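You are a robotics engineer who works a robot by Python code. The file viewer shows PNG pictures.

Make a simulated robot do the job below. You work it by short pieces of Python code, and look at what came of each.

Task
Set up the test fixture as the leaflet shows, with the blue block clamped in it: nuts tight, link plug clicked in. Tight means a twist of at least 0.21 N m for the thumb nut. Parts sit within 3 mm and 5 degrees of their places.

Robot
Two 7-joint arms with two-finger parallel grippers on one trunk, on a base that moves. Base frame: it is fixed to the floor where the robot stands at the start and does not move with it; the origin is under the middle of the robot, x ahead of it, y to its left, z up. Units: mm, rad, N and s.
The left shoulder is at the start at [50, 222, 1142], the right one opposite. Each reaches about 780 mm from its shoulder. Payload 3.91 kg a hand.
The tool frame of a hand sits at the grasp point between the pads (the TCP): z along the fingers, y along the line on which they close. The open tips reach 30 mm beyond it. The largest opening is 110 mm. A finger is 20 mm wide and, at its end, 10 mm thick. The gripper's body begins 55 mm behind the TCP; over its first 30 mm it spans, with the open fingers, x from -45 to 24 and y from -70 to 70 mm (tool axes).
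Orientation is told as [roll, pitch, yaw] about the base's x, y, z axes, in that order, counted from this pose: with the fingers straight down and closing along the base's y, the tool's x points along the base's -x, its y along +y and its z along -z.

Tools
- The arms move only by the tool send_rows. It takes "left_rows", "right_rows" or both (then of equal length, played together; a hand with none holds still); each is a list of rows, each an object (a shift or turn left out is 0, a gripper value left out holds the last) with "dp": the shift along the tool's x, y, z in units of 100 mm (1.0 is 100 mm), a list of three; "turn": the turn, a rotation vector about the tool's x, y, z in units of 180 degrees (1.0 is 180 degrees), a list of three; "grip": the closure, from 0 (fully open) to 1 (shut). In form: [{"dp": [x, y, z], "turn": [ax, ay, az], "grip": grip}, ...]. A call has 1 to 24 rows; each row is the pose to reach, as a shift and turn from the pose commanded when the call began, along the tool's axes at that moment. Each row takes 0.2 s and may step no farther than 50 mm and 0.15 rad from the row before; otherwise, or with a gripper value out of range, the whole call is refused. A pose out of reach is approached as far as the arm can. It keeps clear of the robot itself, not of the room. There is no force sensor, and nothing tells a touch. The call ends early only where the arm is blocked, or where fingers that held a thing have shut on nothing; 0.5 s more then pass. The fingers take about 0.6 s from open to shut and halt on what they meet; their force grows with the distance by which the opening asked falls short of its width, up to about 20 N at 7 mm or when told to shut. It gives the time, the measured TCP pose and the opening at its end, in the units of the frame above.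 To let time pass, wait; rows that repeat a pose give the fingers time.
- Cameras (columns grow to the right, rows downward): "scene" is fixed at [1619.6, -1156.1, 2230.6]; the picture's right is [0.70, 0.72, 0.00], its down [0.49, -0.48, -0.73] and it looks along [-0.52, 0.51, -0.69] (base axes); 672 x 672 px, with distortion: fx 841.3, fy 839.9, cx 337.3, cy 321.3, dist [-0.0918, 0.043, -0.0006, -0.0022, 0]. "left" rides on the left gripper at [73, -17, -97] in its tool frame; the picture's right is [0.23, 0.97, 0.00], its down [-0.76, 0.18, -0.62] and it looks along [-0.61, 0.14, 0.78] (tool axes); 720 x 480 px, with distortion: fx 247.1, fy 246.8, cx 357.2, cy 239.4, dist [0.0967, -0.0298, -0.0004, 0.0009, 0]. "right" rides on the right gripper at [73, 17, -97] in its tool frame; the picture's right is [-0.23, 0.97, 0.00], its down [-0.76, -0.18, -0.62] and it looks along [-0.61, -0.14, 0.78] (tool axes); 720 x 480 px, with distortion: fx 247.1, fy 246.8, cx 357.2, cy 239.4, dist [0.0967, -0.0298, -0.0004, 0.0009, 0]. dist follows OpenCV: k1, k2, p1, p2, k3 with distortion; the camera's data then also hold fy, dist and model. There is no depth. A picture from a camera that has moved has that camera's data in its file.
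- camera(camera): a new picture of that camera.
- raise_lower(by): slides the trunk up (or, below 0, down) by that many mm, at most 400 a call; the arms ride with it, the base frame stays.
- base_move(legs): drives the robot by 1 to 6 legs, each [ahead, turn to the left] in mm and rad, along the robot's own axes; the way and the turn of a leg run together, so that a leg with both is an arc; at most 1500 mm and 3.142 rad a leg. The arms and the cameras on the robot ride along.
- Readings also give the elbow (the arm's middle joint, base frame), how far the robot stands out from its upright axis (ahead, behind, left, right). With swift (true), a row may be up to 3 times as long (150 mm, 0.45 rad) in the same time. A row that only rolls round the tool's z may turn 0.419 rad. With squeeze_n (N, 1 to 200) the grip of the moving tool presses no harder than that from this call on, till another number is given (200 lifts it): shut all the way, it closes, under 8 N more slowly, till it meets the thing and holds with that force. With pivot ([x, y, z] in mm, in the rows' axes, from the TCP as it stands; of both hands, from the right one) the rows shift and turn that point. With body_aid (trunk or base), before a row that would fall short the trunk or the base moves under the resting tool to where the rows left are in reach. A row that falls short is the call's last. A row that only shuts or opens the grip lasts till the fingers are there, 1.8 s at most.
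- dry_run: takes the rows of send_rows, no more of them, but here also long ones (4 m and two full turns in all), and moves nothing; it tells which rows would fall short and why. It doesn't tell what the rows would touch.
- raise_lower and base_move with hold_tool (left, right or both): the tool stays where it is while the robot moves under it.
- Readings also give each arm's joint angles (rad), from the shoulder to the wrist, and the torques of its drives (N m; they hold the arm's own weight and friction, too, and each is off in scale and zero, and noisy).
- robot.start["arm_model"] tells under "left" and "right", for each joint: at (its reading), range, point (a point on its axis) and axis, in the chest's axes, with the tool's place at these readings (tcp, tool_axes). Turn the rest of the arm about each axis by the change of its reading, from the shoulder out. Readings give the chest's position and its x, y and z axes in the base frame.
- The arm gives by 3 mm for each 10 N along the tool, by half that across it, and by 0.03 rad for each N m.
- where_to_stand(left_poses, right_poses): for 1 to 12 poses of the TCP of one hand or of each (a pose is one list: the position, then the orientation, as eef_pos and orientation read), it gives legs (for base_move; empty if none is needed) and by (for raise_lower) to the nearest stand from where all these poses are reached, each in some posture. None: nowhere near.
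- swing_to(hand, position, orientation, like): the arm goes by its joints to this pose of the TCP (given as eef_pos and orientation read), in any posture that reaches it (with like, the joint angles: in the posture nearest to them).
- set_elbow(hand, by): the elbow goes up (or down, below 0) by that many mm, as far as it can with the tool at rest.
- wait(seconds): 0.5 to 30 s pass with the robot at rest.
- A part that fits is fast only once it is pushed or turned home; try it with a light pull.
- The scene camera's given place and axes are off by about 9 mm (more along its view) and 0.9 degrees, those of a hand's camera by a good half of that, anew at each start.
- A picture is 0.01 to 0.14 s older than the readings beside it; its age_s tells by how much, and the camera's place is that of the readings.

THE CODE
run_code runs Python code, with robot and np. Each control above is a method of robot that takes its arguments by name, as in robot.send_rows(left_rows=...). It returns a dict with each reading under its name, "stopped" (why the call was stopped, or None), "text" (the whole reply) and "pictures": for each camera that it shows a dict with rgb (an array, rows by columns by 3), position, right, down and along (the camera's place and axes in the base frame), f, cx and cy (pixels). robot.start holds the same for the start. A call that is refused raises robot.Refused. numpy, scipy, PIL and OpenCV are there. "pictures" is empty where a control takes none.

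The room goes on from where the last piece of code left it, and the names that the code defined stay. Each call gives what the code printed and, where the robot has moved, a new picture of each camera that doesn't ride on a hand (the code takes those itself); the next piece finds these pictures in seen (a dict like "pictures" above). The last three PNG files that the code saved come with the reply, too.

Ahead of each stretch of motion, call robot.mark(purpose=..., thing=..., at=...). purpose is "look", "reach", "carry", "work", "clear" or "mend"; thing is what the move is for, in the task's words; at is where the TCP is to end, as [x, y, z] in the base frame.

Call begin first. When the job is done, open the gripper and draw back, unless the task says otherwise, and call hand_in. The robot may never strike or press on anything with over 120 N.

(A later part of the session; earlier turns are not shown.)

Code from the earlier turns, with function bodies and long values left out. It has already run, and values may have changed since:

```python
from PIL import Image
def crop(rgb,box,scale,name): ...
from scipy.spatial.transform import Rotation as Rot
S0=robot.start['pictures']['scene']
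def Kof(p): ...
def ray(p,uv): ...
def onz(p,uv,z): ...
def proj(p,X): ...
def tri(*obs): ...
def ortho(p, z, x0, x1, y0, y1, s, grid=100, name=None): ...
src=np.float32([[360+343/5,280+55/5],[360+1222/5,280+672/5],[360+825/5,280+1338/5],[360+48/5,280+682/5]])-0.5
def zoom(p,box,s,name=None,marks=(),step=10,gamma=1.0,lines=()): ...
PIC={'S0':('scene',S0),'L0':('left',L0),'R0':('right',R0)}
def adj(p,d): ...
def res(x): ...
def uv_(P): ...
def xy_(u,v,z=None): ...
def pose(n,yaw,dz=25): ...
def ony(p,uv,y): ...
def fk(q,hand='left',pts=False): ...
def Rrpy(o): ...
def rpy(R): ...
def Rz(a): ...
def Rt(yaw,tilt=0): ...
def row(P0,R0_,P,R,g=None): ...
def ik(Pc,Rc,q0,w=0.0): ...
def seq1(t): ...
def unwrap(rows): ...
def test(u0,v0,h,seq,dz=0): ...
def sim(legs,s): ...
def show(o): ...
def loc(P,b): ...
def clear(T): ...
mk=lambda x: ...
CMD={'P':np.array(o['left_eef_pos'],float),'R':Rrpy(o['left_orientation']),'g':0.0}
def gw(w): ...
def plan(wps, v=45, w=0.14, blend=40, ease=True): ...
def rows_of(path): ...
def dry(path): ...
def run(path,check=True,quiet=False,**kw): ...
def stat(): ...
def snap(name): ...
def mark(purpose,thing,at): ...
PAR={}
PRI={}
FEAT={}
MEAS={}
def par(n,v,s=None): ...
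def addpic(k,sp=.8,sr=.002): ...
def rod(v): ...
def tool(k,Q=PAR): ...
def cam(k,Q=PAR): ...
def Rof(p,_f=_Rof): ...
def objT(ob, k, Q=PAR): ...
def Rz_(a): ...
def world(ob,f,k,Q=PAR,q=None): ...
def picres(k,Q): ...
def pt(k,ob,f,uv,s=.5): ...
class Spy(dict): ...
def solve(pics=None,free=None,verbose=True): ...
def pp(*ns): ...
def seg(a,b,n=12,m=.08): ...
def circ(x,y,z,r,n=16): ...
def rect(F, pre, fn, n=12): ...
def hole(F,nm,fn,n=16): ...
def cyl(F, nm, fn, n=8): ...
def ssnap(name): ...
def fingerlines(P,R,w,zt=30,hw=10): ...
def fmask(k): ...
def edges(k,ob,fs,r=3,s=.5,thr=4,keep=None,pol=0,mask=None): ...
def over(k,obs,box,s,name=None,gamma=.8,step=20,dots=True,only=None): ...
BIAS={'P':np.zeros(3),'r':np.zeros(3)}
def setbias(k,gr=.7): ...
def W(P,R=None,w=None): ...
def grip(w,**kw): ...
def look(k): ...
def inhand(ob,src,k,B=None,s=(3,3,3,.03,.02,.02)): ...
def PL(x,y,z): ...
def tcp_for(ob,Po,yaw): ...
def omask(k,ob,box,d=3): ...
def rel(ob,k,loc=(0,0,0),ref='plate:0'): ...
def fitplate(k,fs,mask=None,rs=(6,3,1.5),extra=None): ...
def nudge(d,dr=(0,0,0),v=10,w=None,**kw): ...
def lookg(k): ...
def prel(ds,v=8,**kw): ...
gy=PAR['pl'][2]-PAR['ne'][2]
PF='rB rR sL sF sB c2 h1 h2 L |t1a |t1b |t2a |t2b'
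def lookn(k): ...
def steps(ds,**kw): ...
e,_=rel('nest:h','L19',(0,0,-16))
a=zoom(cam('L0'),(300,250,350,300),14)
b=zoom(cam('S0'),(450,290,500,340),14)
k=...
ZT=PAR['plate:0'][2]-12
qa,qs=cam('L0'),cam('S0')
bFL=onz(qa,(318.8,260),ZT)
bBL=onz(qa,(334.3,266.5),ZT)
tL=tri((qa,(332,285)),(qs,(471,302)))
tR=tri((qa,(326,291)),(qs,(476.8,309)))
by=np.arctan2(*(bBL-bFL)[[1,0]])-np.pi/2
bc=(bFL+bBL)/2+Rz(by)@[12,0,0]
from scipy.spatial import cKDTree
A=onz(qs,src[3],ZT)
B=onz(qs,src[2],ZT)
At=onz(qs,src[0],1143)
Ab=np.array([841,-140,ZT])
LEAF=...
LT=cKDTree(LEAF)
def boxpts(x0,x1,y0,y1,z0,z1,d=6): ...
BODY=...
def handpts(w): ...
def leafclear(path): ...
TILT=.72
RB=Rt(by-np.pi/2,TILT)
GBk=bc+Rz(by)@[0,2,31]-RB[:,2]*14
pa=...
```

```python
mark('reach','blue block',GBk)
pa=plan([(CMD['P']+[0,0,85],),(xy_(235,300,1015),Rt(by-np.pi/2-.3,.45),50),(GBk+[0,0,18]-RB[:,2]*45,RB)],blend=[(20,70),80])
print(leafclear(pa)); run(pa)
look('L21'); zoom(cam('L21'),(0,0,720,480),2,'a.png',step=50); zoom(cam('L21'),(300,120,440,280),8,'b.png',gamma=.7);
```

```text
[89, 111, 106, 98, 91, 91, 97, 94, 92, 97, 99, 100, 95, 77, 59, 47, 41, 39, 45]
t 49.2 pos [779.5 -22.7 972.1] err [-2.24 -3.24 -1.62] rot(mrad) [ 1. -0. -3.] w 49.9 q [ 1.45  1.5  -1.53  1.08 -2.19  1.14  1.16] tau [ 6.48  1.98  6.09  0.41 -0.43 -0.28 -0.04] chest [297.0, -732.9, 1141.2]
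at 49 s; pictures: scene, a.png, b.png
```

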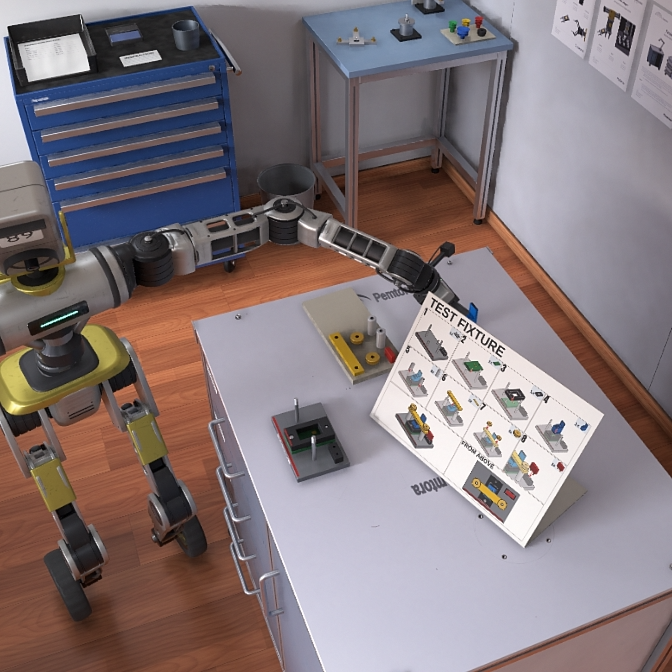

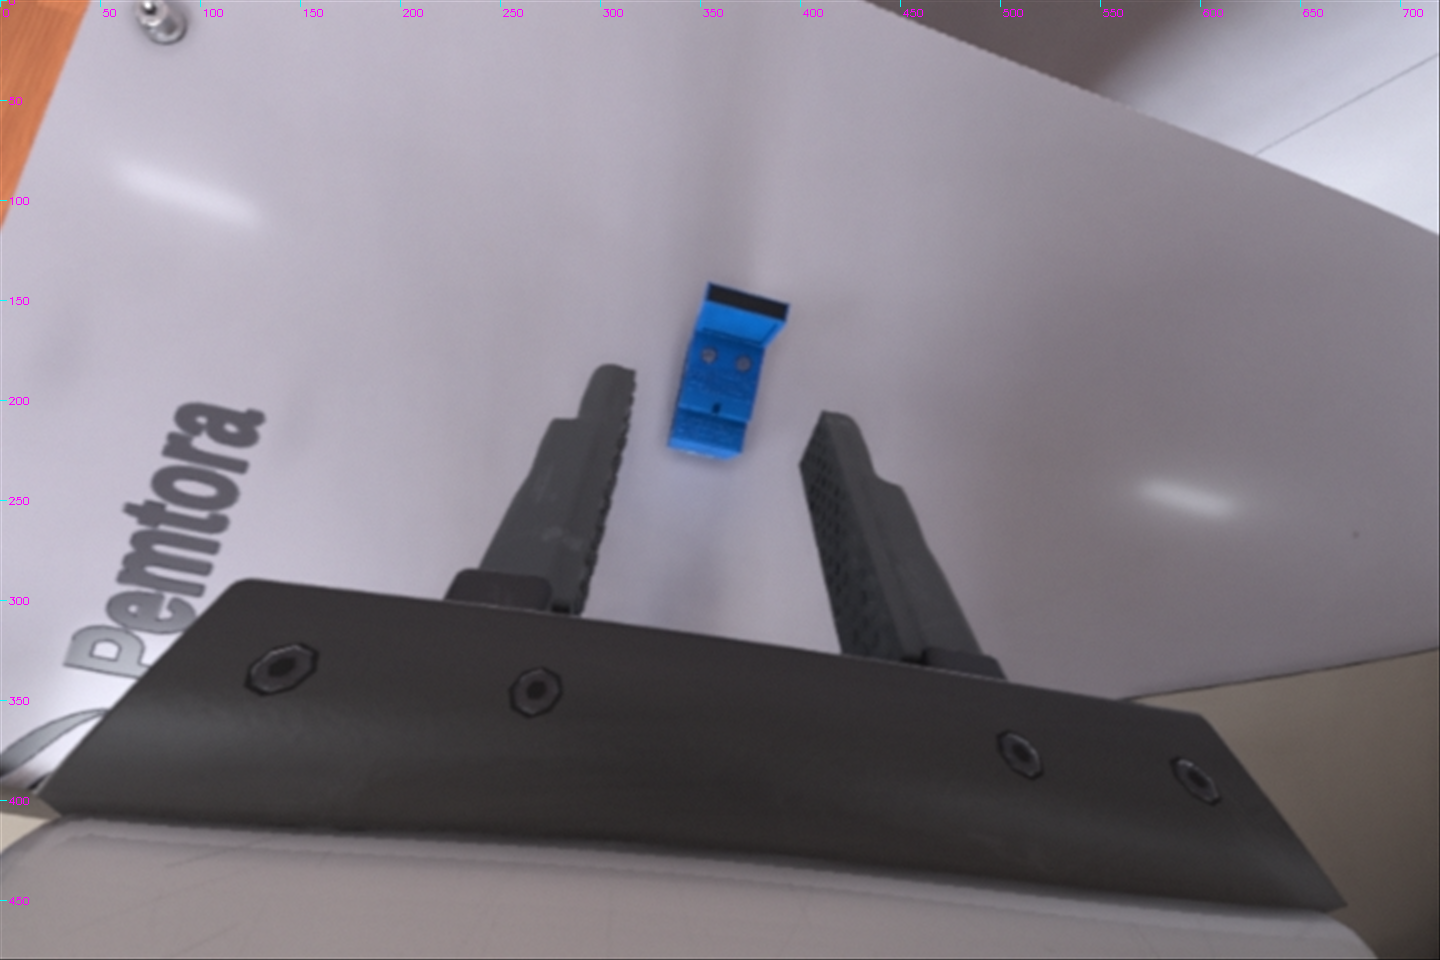

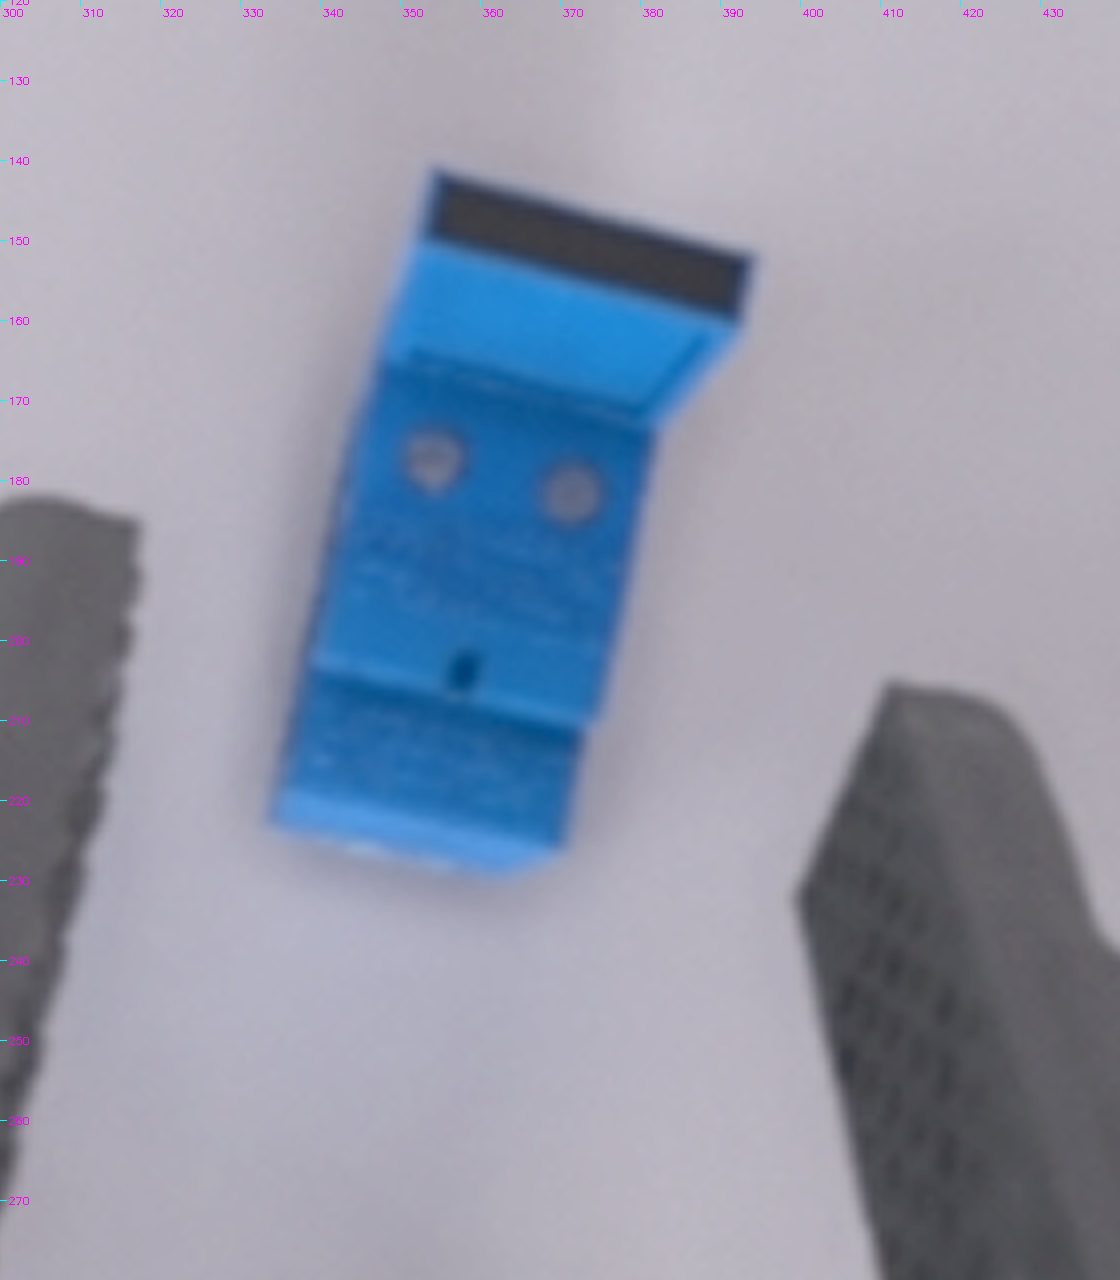

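```python
par('bk',[24,44,30,36,61,5,-10],[.5,.5,4,4,3,1,3])
F=FEAT['block']={}
rect(F,'t',lambda Q:(-Q['bk'][0]/2,Q['bk'][0]/2,Q['bk'][1]/2-Q['bk'][5],Q['bk'][1]/2,Q['bk'][4]),8)
rect(F,'m',lambda Q:(-Q['bk'][0]/2,Q['bk'][0]/2,Q['bk'][6],Q['bk'][1]/2-Q['bk'][5],Q['bk'][3]),8)
rect(F,'s',lambda Q:(-Q['bk'][0]/2,Q['bk'][0]/2,-Q['bk'][1]/2,Q['bk'][6],Q['bk'][2]),8)
rect(F,'b',lambda Q:(-Q['bk'][0]/2,Q['bk'][0]/2,-Q['bk'][1]/2,Q['bk'][1]/2,0),8)
F['.tl']=lambda Q:np.array([-Q['bk'][0]/2+1,Q['bk'][1]/2-Q['bk'][5]/2,Q['bk'][4]]); F['.tr']=lambda Q:np.array([Q['bk'][0]/2-1,Q['bk'][1]/2-Q['bk'][5]/2,Q['bk'][4]])
par('block:0',np.r_[bc,by],[5,5,.7,.1])
for f,uv in dict(tBL=(354,140.8),tBR=(394.9,151.6),tFR=(392.8,160.6),tFL=(352.2,149.8),mBR=(382.1,173.8),mFR=(375.1,210),mFL=(339,201.9),sFR=(370.9,226),sFL=(335,218.8),bFR=(363.9,229.6),bFL=(333.5,223.2)).items(): pt('L21','block:0','.'+f,uv)
for f,uv in dict(bFL=(318.8,260),bBL=(334.3,266.5),sFR=(312.5,274.7),tFR=(325.3,290.6),mFR=(317,278.5)).items(): pt('L0','block:0','.'+f,uv)
pt('S0','block:0','.tl',(471,302.3)); pt('S0','block:0','.tr',(476.8,309)); pt('S0','block:0','.mBL',(468.6,310.8))
for f,uv in (('.10',(317.6,185)),('.11',(411,205)),('.01',(399.2,232.2))): pt('L21','fing:h',f,uv,.7)
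solve(); pp('bk','block:0','mleft','dL21','plate:0')
over('L21',['block:0','fing:h'],(300,120,440,280),7,'a.png');
```

```text
{'S0': 0.44, 'L0': 0.81, 'R0': 0.72, 'L2': 0.31, 'L3': 0.46, 'L4': 0.5, 'L6': 0.61, 'L7': 0.68, 'L8': 0.61, 'L9': 0.76, 'L13': 0.64, 'L14': 0.41, 'L15': 0.32, 'L16': 0.69, 'L20': 0.43, 'L21': 0.55}
bk [ 25.87  44.37  30.18  34.95  61.55   5.56 -10.53] +- [0.242 0.361 1.384 1.083 0.922 0.272 0.339]
block:0 [794.3787  12.4719 880.1743  -0.3411] +- [0.652 0.609 0.633 0.006]
mleft [-2.709  -2.2646  2.1663 -0.0015  0.0014 -0.0043] +- [0.267 0.248 0.368 0.001 0.001 0.001]
dL21 [ 1.0316  2.4844 -0.1642  0.0013 -0.0001 -0.    ] +- [0.642 0.589 0.724 0.002 0.002 0.002]
plate:0 [ 795.7757 -468.4671  892.1238   -0.3995] +- [0.383 0.377 0.546 0.001]
at 49 s; pictures: a.png
```

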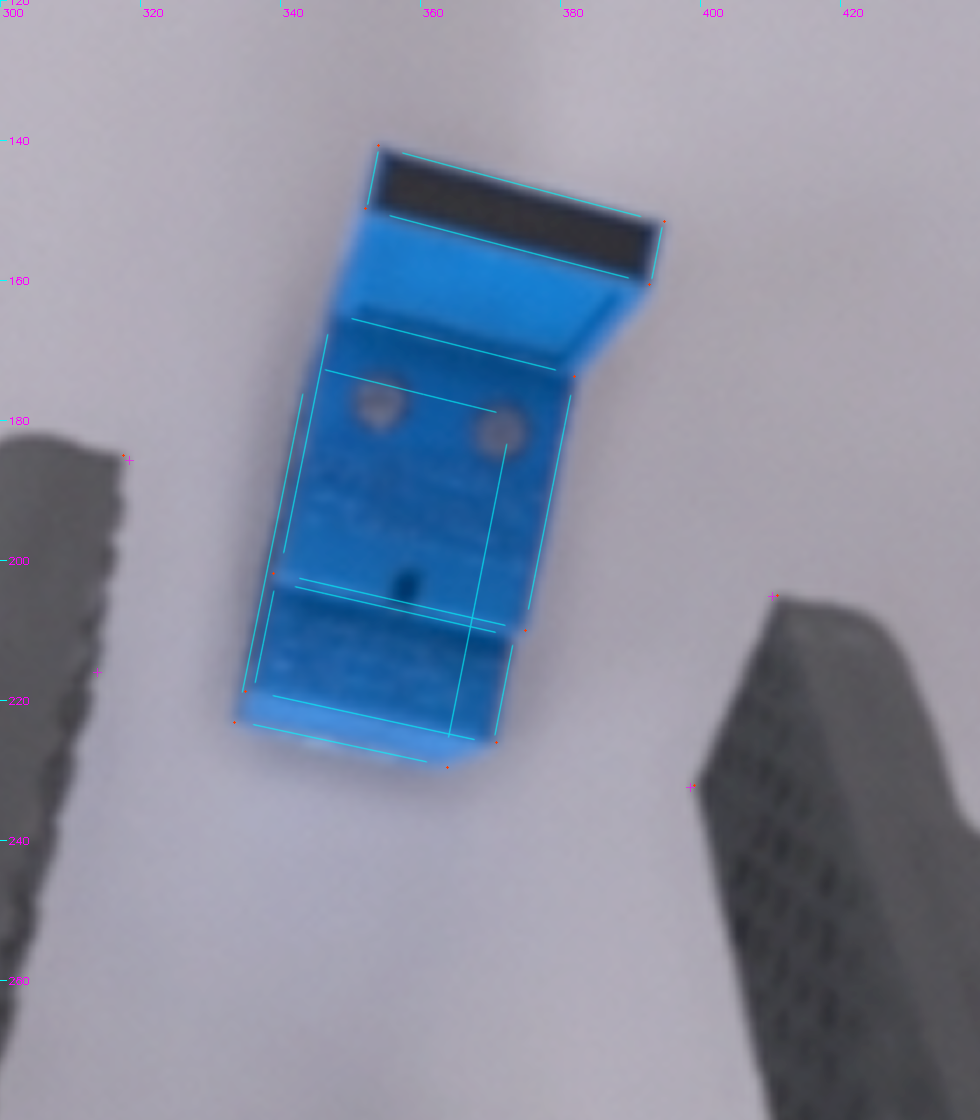

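```python
b=PAR['block:0']; RB=Rt(b[3]-np.pi/2,TILT); GBk=b[:3]+Rz(b[3])@[0,-6.5,44.5]
setbias('L21',.5); BIAS['P']*=.6
mark('reach','blue block',GBk)
run(plan([W(GBk,RB,42)],v=18))
look('L22')
BE='tB tR tF tL mR sR bL bF'
for r_ in (5,3,1.5):
    edges('L21','block:0',BE,1.5); edges('L22','block:0',BE if r_<4 else 'tB tR mR sR bL bF',r_); solve(['L22'],['dL22'])
print(Rz(b[3]).T@(tool('L22')[0]-b[:3]),1000*Rot.from_matrix(tool('L22')[1]@RB.T).as_rotvec()); pp('dL22')
over('L22',['block:0','fing:h'],(280,130,450,290),7,'a.png');
```

```text
bias [-0.96 -0.67 -1.86] [-0.47 -0.17 -0.04]
t 50.7 pos [792.4   5.8 925.9] err [-0.38 -0.95  0.11] rot(mrad) [-2.  2.  4.] w 41.3 q [ 1.33  1.37 -1.57  0.79 -2.07  0.93  1.07] tau [ 8.01  3.92  5.38 -0.37 -0.3  -0.21 -0.05] chest [297.0, -732.9, 1141.2]
{'L22': 1.08}
{'L22': 1.08}
{'L22': 1.11}
[ 0.91 -7.97 45.01] [-1.97  1.51  3.94]
dL22 [ 0.6125 -0.8016 -0.6088 -0.0004 -0.001   0.0003] +- [0.111 0.169 0.451 0.002 0.002 0.002]
at 51 s; pictures: scene, a.png
```

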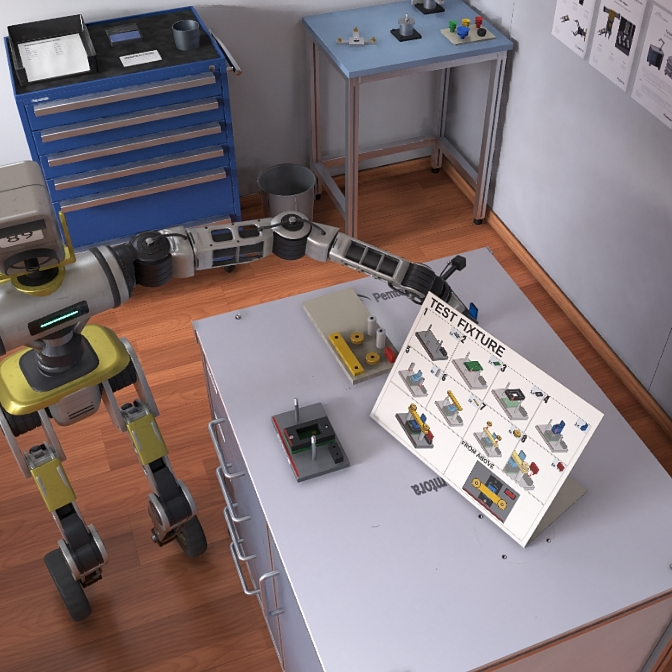

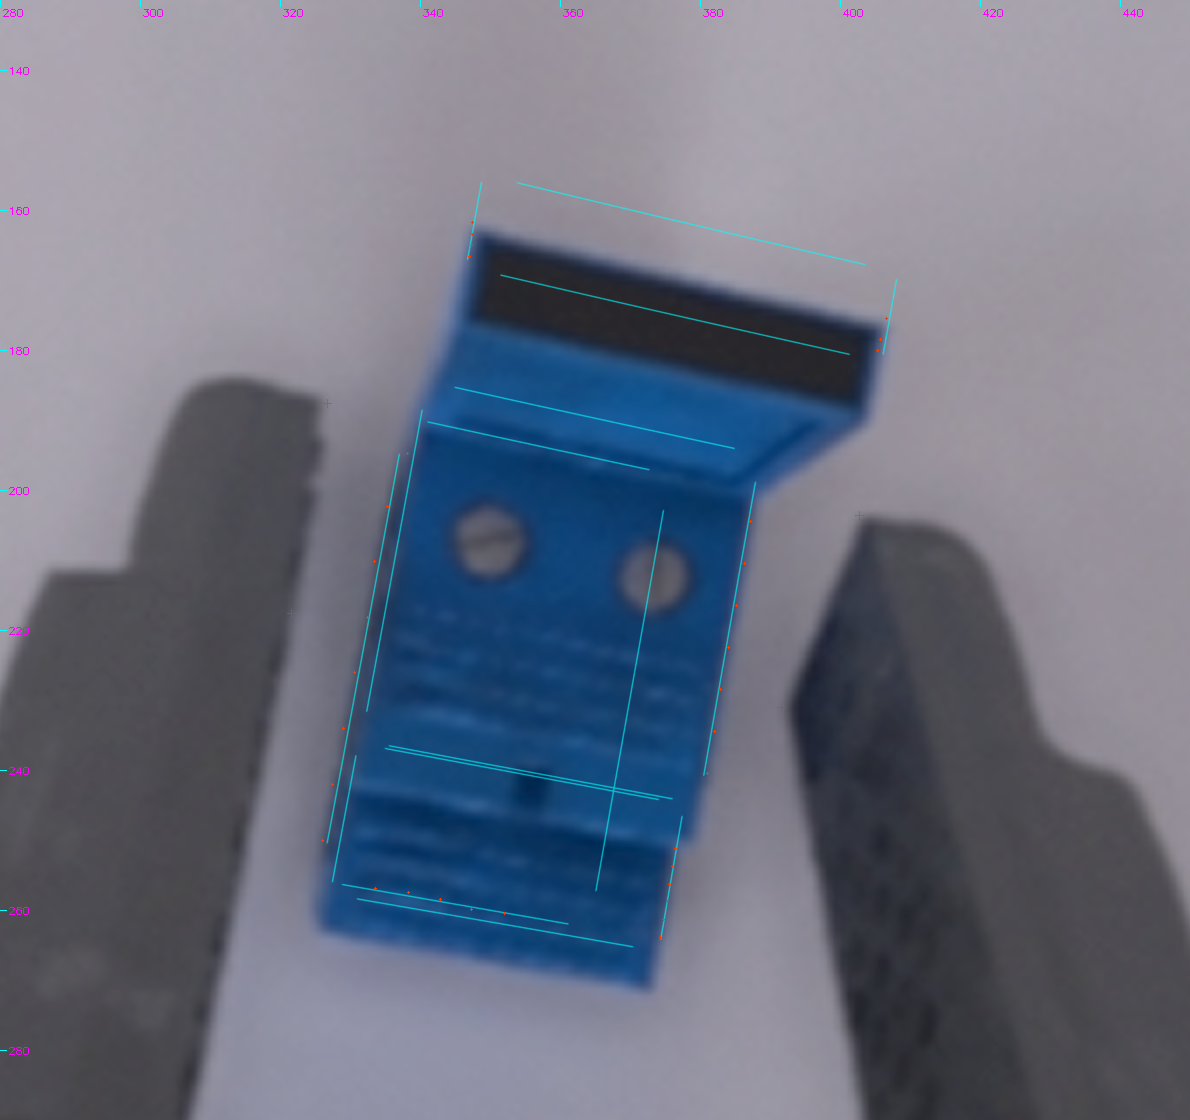

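```python
MEAS['L22']={}
z7=lambda x,y:(280+x/7,130+y/7)
for f,uv in dict(tBL=z7(474,226),tBR=z7(888,325),tFR=z7(868,420),mBR=z7(758,497),mFR=z7(694,844),sFR=z7(653,993),sFL=z7(320,931)).items(): pt('L22','block:0','.'+f,uv)
par('bs',[6,10.5,2.7],2)
for i,s in ((1,-1),(2,1)): hole(FEAT['block'],'c%d'%i,lambda Q,s=s:(s*Q['bs'][0],Q['bs'][1],Q['bk'][3],Q['bs'][2]),12)
pt('L22','block:0','.c1',z7(490,541),.3); pt('L22','block:0','.c2',z7(655,577),.3); pt('L21','block:0','.c1',(300+434/8,120+459/8),.3); pt('L21','block:0','.c2',(300+572/8,120+494/8),.3)
PRI['dL21']=(np.zeros(6),np.array([1.5]*3+[.002]*3))
solve(verbose=False)
for r_ in (2,1.5):
    edges('L22','block:0','tB tR mR sR bL sF c1 c2',r_); edges('L21','block:0','tB tR mR sR bL bF c1 c2',r_); solve(verbose=r_<2)
b=PAR['block:0']; pp('bk','bs','block:0','dL21','dL22','mleft'); e=Rz(b[3]).T@(tool('L22')[0]-b[:3]); print(e,1000*Rot.from_matrix(tool('L22')[1]@Rt(b[3]-np.pi/2,TILT).T).as_rotvec())
assert abs(e[0])<1.6 and 42.5<e[2]<47.5
grip(0)
look('L23')
BB=Rt(-np.pi/2,TILT).T
inhand('block:h','block:0','L22',BB,s=(2,2,.7,.02,.006,.006)); PAR['block:h'][0]=0
for r_ in (4,2,1.5):
    edges('L23','block:h','tB tR sF c1 c2',r_); solve(['L23'],['block:h'])
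pp('block:h')
over('L23',['block:h','fing:h'],(280,130,450,290),7,'a.png');
```

```text
{'S0': 0.43, 'L0': 0.85, 'R0': 0.69, 'L2': 0.31, 'L3': 0.46, 'L4': 0.5, 'L6': 0.6, 'L7': 0.68, 'L8': 0.59, 'L9': 0.78, 'L13': 0.64, 'L14': 0.42, 'L15': 0.33, 'L16': 0.68, 'L20': 0.43, 'L21': 0.45, 'L22': 0.38}
bk [ 25.85  44.26  31.2   36.19  60.98   5.4  -10.64] +- [0.179 0.295 0.895 0.808 0.789 0.118 0.203]
bs [6.35 8.6  2.39] +- [0.068 0.119 0.051]
block:0 [793.7081  12.3302 880.2771  -0.3464] +- [0.592 0.555 0.621 0.003]
dL21 [ 0.6721  2.6123 -1.0844  0.0006 -0.0009 -0.0003] +- [0.607 0.578 0.81  0.002 0.002 0.002]
dL22 [ 0.9917  1.8423 -0.0507 -0.0003 -0.0009  0.0002] +- [0.587 0.543 0.606 0.002 0.002 0.002]
mleft [-2.7467 -2.3798  2.2761 -0.002   0.0011 -0.0051] +- [0.265 0.239 0.364 0.001 0.001 0.001]
[ 0.99 -4.99 45.46] [-1.9   1.61  9.15]
t 51.3 pos [791.3   5.2 925.6] err [-1.48 -1.55 -0.19] rot(mrad) [-2.  2.  4.] w 26.4 q [ 1.33  1.37 -1.57  0.79 -2.07  0.93  1.07] tau [ 7.3   3.78  4.95 -0.82 -0.22 -0.28 -0.09] chest [297.1, -732.9, 1141.2]
{'L23': 0.17}
{'L23': 0.18}
{'L23': 0.18}
block:h [ -0.2964   4.9706 -45.4815  -0.0049   0.0014  -0.0008] +- [0.197 0.168 0.342 0.007 0.005 0.005]
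at 51 s; pictures: scene, a.png
```

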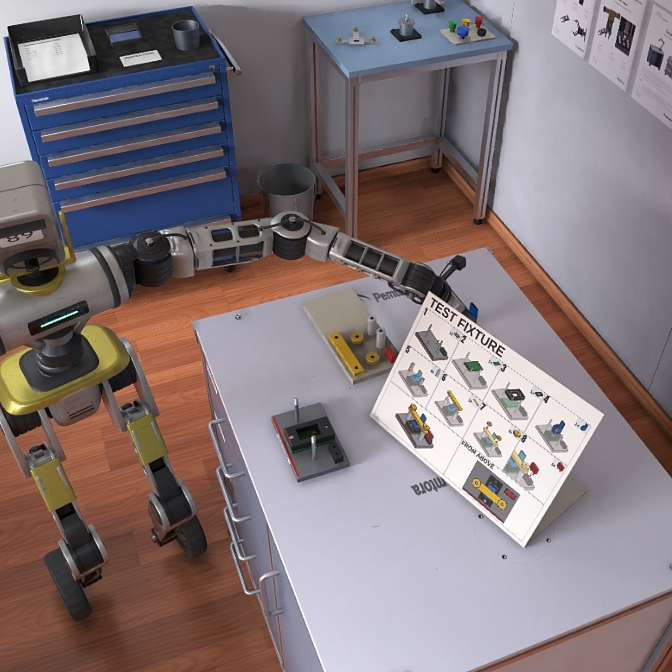

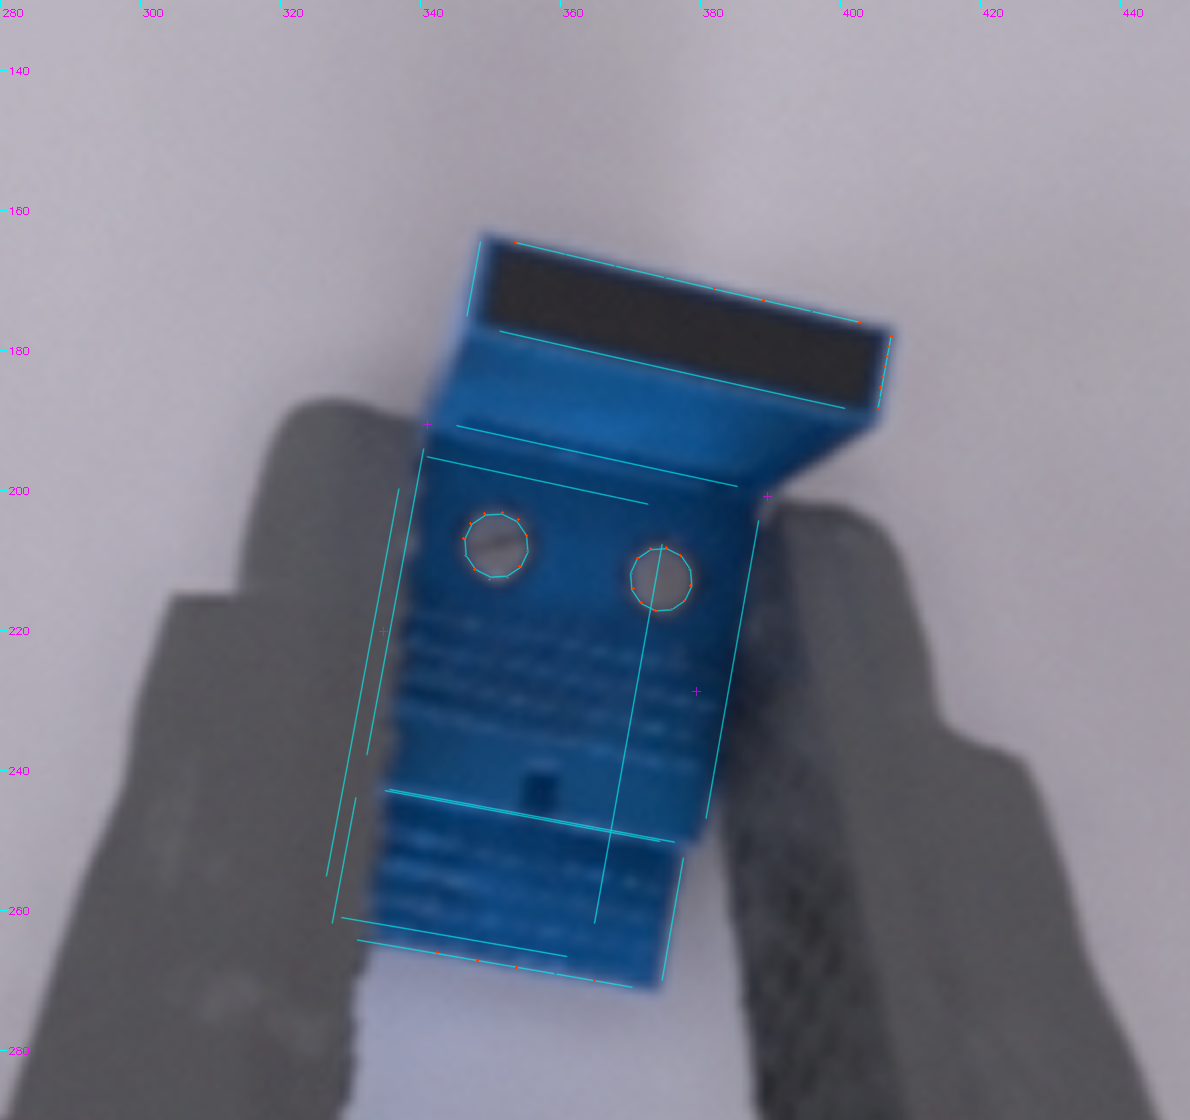

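```python
n=PAR['nest:1']; BIAS['P']=np.array([0.,0,0]); BIAS['r']=np.array([0,0,.002])
P,R=tcp_for('block:h',n[:3]+[0,0,9],n[3])
mark('carry','blue block',P-[0,0,25])
pa=plan([(xy_(236,520,1005),),(xy_(245,290,1015),),W(P+[0,0,45],R),W(P,R)],blend=[(40,60),80,(30,20)],v=42)
print(leafclear(pa),dry(pa)); run(pa)
look('L24')
over('L24',['block:h','plate:0','nest:1'],(200,80,520,330),4.5,'a.png');
```

```text
[55, 50, 48, 50, 53, 66, 79, 96, 116, 108, 106, 116, 136, 157, 150, 143] every row is in reach
t 55.0 pos [ 793.4 -471.8  969. ] err [-0.2   1.6  -1.78] rot(mrad) [ 0. -1.  2.] w 26.4 q [ 1.81  0.87 -1.98  1.91 -2.01  1.82  2.33] tau [11.72 -1.35  6.77 -0.63 -0.34  0.54 -0.15] chest [297.6, -733.2, 1142.3]
at 55 s; pictures: scene, a.png
```

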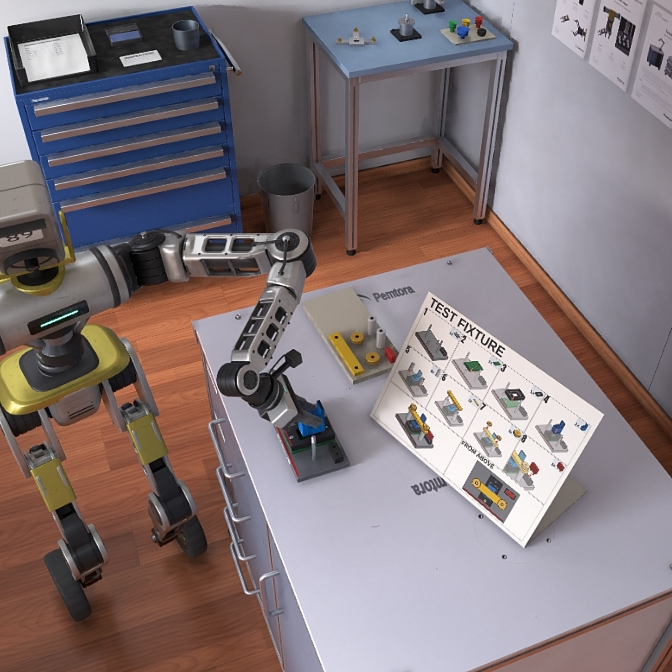

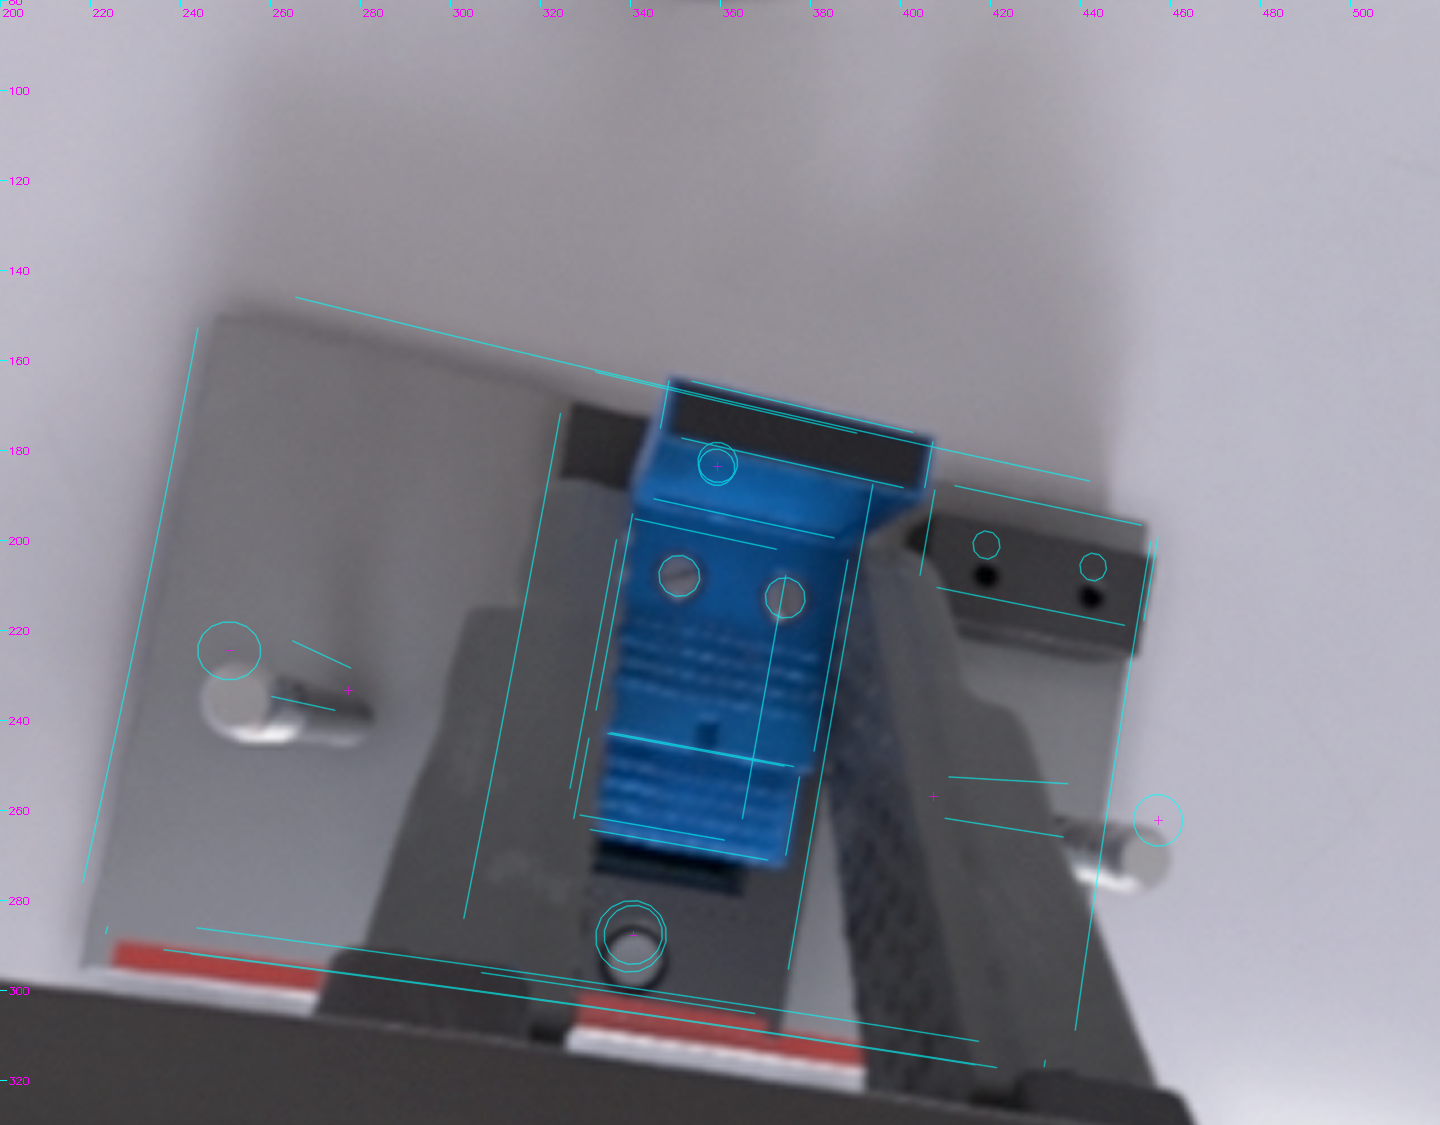

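```python
ssnap('S24')
a=zoom(S0,(260,420,360,490),7); b_=zoom(PIC['S24'][1],(260,420,360,490),7)
Image.fromarray(np.hstack([a,b_])).save('b.png')
z45=lambda x,y:(200+x/4.5,80+y/4.5)
for f,uv in {'.st1':z45(235,697),'.st2':z45(1147,861),'.h1':z45(986,576),'.h2':z45(1091,598),'.bp':z45(633,960)}.items(): pt('L24','plate:0',f,uv)
PRI['fing:h']=(np.array([0,0,-4,0]),np.array([.1,.1,5,.0005]))
for ob in ('block:h','green:h','nest:h','block:0'): PRI[ob][1][:3]=30
PRI['mleft'][1][2]=8
solve()
for r_ in (2.5,1.5):
    m=omask('L24','block:h',(-13,13,-22,22,0,61))
    edges('L24','plate:0','c1 c2 h1 h2 rB rL sB',r_,mask=m,keep=lambda x,y:not(320<x<378)); edges('L24','nest:1','b B L',r_,mask=m); edges('L24','block:h','tB tR sF c1 c2',r_); solve(verbose=r_<2)
pp('mleft','fing:h','mscene','plate:0','tray:0','block:0','block:h','nest:1','pl','so','bk','dL24','dL21','dL22','dL2','dL0')
print(rel('block:h','L24',ref='nest:1'))
over('L24',['block:h','plate:0','nest:1'],(200,130,500,330),5,'a.png');
```

```text
{'S0': 0.39, 'L0': 0.69, 'R0': 0.76, 'L2': 0.31, 'L3': 0.46, 'L4': 0.5, 'L6': 0.61, 'L7': 0.68, 'L8': 0.65, 'L9': 0.77, 'L13': 0.65, 'L14': 0.42, 'L15': 0.32, 'L16': 0.69, 'L20': 0.43, 'L21': 0.46, 'L22': 0.37, 'L23': 0.17, 'L24': 0.75}
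{'S0': 0.39, 'L0': 0.73, 'R0': 0.8, 'L2': 0.31, 'L3': 0.46, 'L4': 0.5, 'L6': 0.61, 'L7': 0.68, 'L8': 0.64, 'L9': 0.78, 'L13': 0.68, 'L14': 0.43, 'L15': 0.32, 'L16': 0.73, 'L20': 0.47, 'L21': 0.47, 'L22': 0.38, 'L23': 0.41, 'L24': 0.79}
mleft [-2.6008 -2.4312  8.6908 -0.0014  0.0006 -0.0049] +- [0.259 0.227 0.985 0.001 0.001 0.001]
fing:h [ 0.0298 -0.0045 -1.5002 -0.    ] +- [0.098 0.098 0.989 0.   ]
mscene [-4.9532 -0.0841  7.0399 -0.0009 -0.0112 -0.0019] +- [3.851 3.884 3.285 0.002 0.002 0.002]
plate:0 [ 796.0426 -468.3491  885.5407   -0.3991] +- [0.348 0.368 1.059 0.001]
tray:0 [ 629.4835 -188.9326  884.8162   -0.3208] +- [0.37  0.373 1.091 0.002]
block:0 [794.6413  14.7822 873.9158  -0.3466] +- [0.603 0.653 1.591 0.003]
block:h [ -0.2806   9.0827 -50.938   -0.0064  -0.0003  -0.0042] +- [0.28  0.66  1.566 0.006 0.005 0.005]
nest:1 [ 795.2014 -468.7991  909.4146   -0.4044] +- [0.363 0.351 1.049 0.002]
pl [169.96 108.66 -38.17  -8.47  22.04  72.68] +- [0.393 0.338 0.201 0.182 0.387 0.276]
so [57.74 34.38 16.23 19.04 39.9  17.4 ] +- [0.117 0.211 0.373 0.083 0.161 0.08 ]
bk [ 25.95  44.53  31.64  36.57  61.38   5.43 -10.69] +- [0.188 0.307 1.077 1.016 1.056 0.118 0.205]
dL24 [-0.2916  0.4761  0.5198 -0.0012  0.0023  0.0017] +- [0.421 0.568 0.39  0.002 0.002 0.001]
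dL21 [ 0.2709  0.8221 -1.5532  0.0003 -0.001  -0.0003] +- [0.613 0.628 0.811 0.002 0.002 0.002]
dL22 [ 0.5222  0.1857 -0.6468 -0.0005 -0.0013  0.0003] +- [0.592 0.584 0.626 0.002 0.002 0.002]
dL2 [-0.5967 -1.4079 -0.3464 -0.0017  0.     -0.0004] +- [0.418 0.439 0.4   0.002 0.001 0.001]
dL0 [-0.1062 -1.2552  1.6284  0.0005 -0.     -0.0029] +- [1.102 0.923 1.174 0.002 0.002 0.001]
(array([-1.11,  6.03,  8.62]), array([-3.05, -3.37,  1.83]))
at 55 s; pictures: b.png, a.png
```

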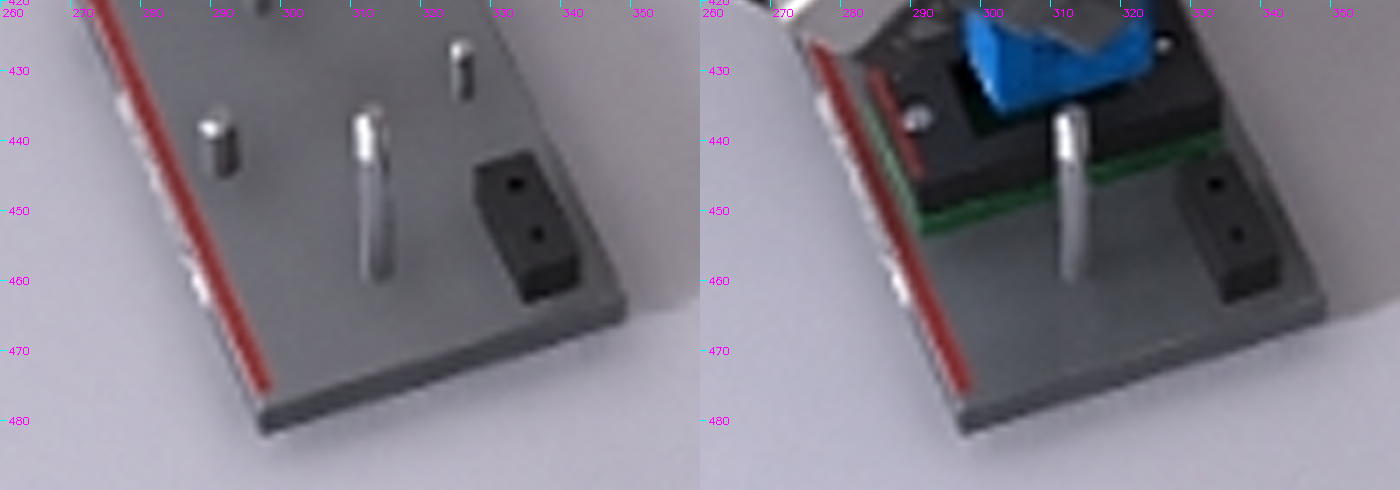

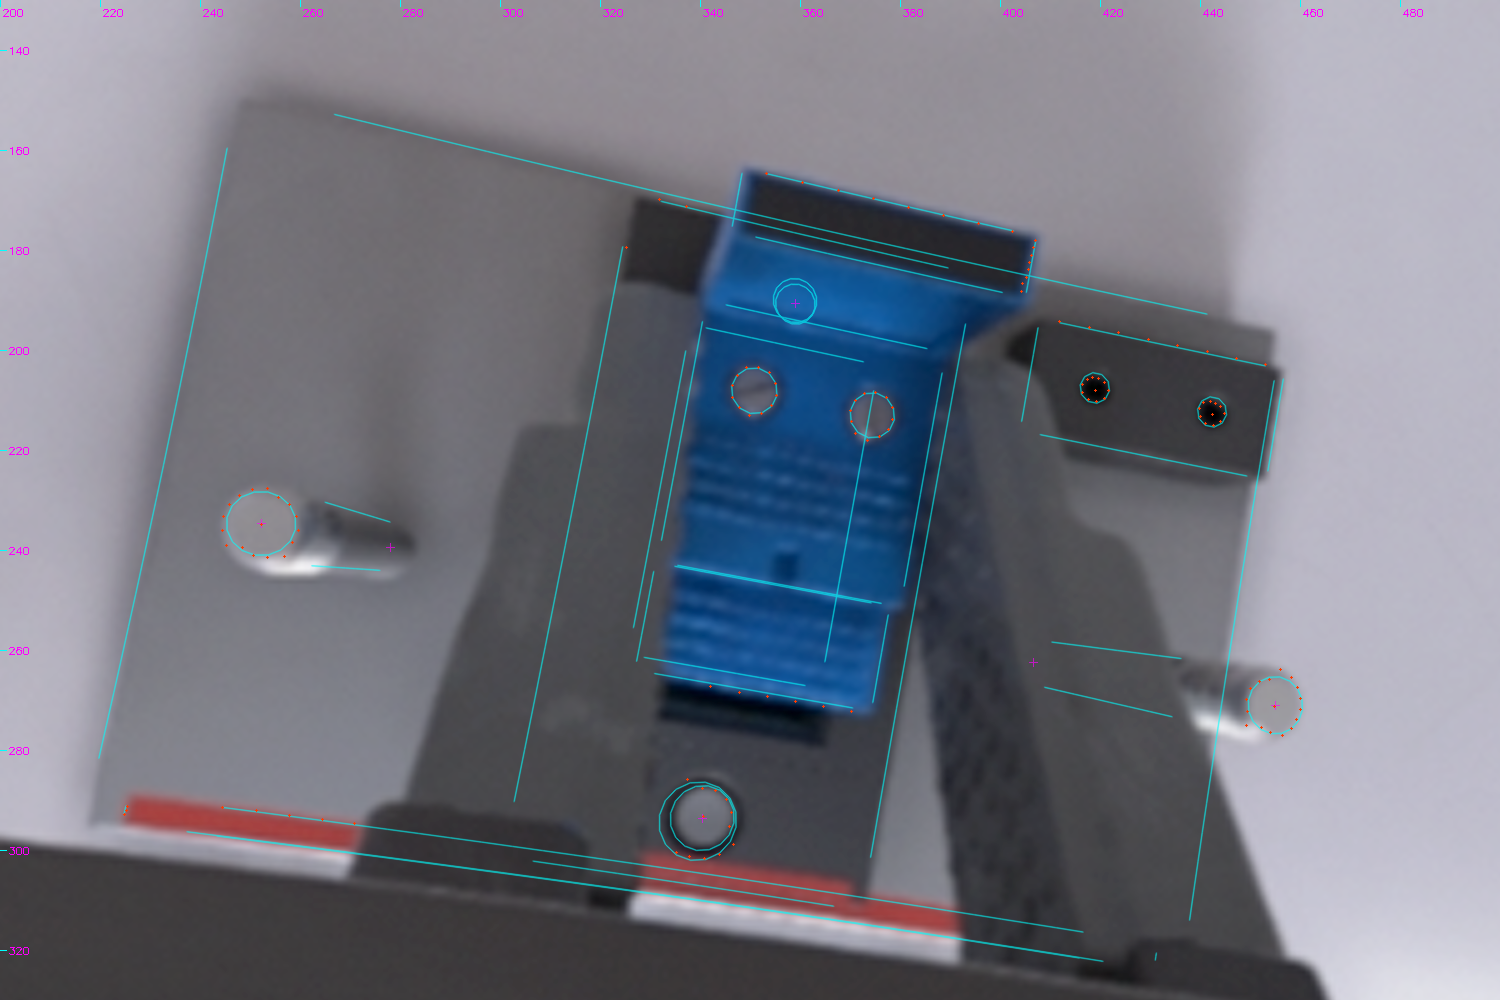

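```python
e,er=rel('block:h','L24',ref='nest:1'); dx,dy=-e[0],-.2-e[1]
steps([[dx*.6,dy*.6,-1.5]]+[[dx,dy,z] for z in (-4,-7,-10,-13,-16)])
def lookb(k):
    look(k)
    for r_ in (5,3,1.5):
        m=omask(k,'block:h',(-13,13,-22,22,0,61))
        edges(k,'plate:0','c1 c2 h1 h2 rB rL sB',r_,mask=m,keep=lambda x,y:not(320<x<378)); edges(k,'nest:1','b',r_,mask=m); edges(k,'block:h','tB tR sF c1 c2',r_); solve([k],['d'+k],verbose=r_<2)
    print(rel('block:h',k,ref='nest:1'))
lookb('L25')
over('L25',['block:h','plate:0','nest:1'],(200,130,500,330),5,'a.png');
```

```text
t 56.6 pos [ 792.7 -479.1  955.7] err [0.5  0.47 0.92] rot(mrad) [-3.  0.  2.] w 26.4 q [ 1.78  0.85 -1.98  1.91 -2.02  1.81  2.37] tau [11.95 -1.42  6.56 -0.19 -0.15  0.69 -0.13] chest [297.6, -733.2, 1142.2]
{'L25': 1.12}
(array([-0.3 , -0.96, -5.76]), array([-4.49, -3.1 ,  1.59]))
at 57 s; pictures: scene, a.png
```

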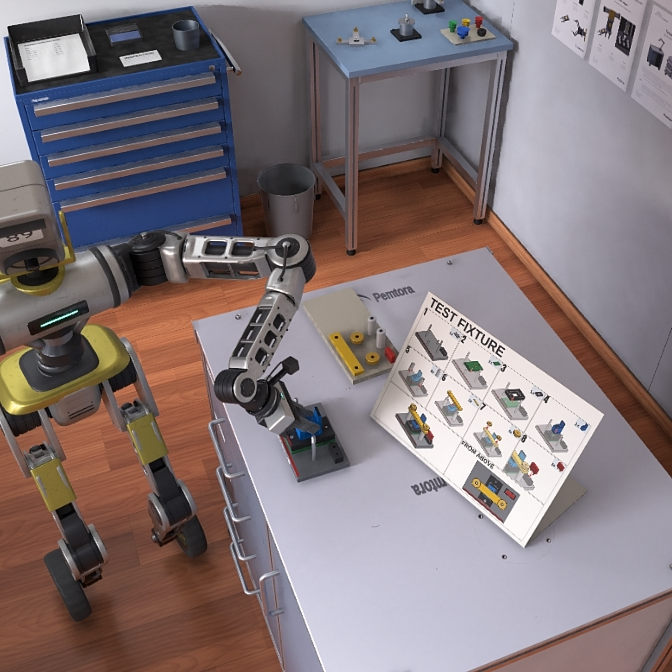

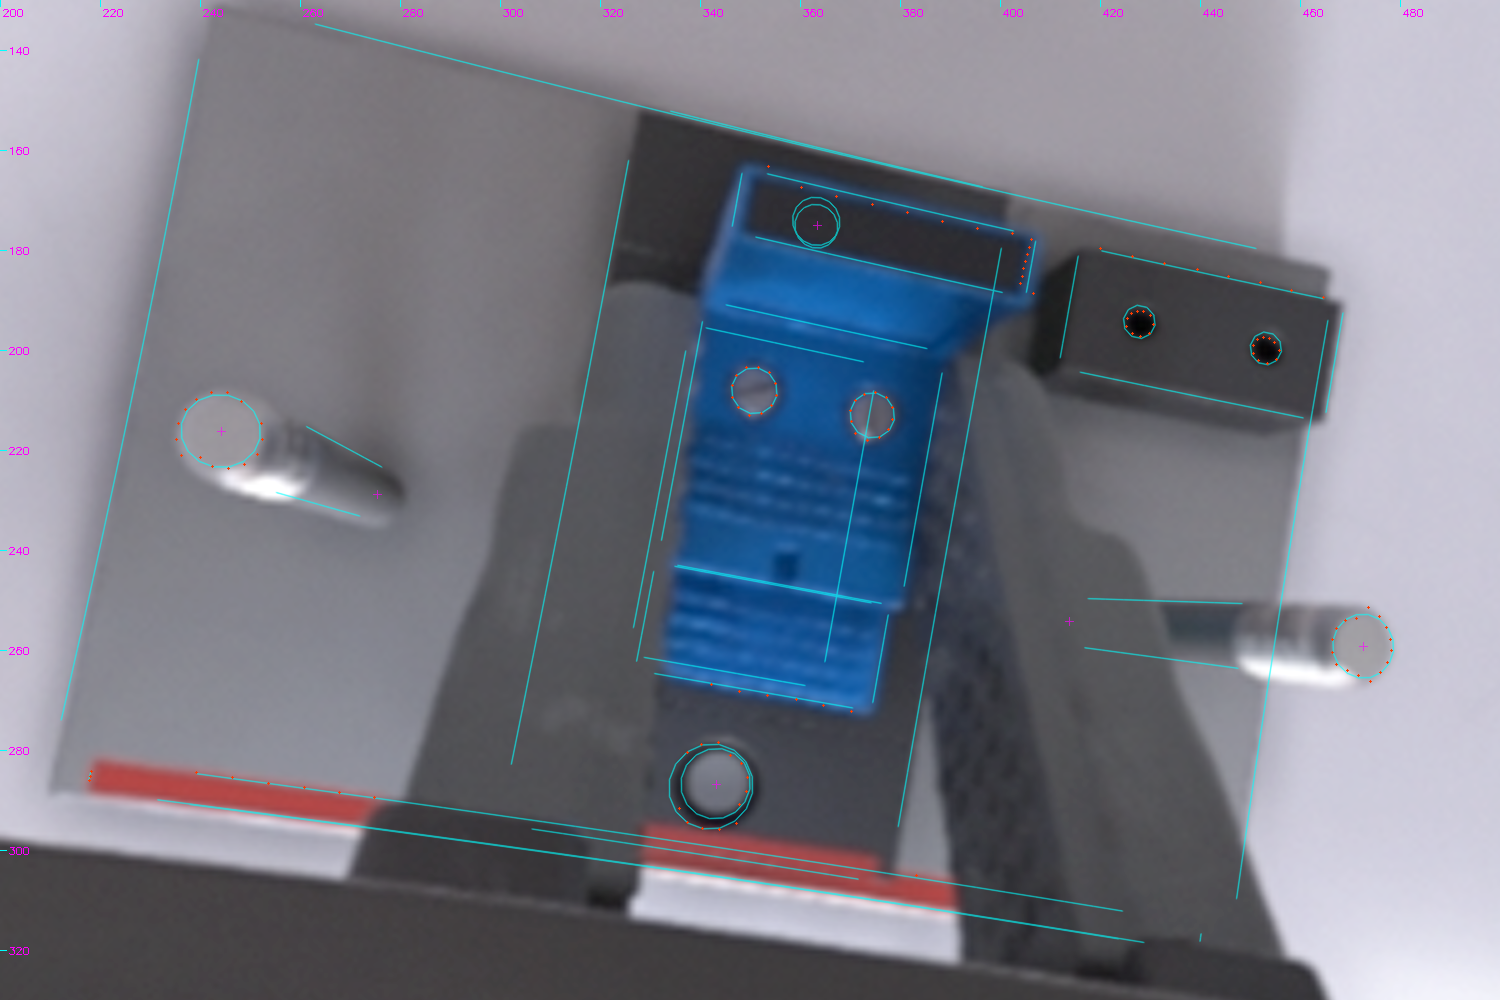

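```python
steps([[.3,.7,-4],[.3,.7,-8],[.3,.7,-11]])
lookb('L26'); e,_=rel('block:h','L26',ref='nest:1')
assert e[2]<-14.3
mark('clear','blue block',CMD['P']+[0,0,70])
grip(38)
look('L27')
par('block:1',np.r_[objT('block:h','L26')[0],PAR['nest:1'][3]])
for r_ in (5,3,1.5):
    k='L27'; m=omask(k,'block:1',(-13,13,-22,22,0,61))
    edges(k,'plate:0','c1 c2 h1 h2 rB rL sB',r_,mask=m,keep=lambda x,y:not(320<x<378)); edges(k,'nest:1','b',r_,mask=m); edges(k,'block:1','tF mR sR sF c1 c2',r_); solve([k],['d'+k,'block:1'],verbose=r_<2)
print(rel('block:1',k,ref='nest:1'))
over('L27',['block:1','plate:0','nest:1'],(190,120,500,330),5,'a.png');
```

```text
t 57.4 pos [ 791.7 -479.   948.9] err [-1.05  0.04  5.12] rot(mrad) [ 6. -6.  5.] w 26.5 q [ 1.76  0.84 -1.99  1.9  -2.04  1.8   2.38] tau [ 6.69 -2.84  3.91  0.81  0.98 -1.18  0.02] chest [296.4, -733.0, 1142.8]
{'L26': 1.21}
(array([ -0.2 ,  -0.5 , -10.45]), array([ 3.71, -5.93,  2.36]))
Traceback (most recent call last):
  File "code43", line 4, in <module>
    assert e[2]<-14.3
           ^^^^^^^^^^
AssertionError
at 57 s; pictures: scene
```

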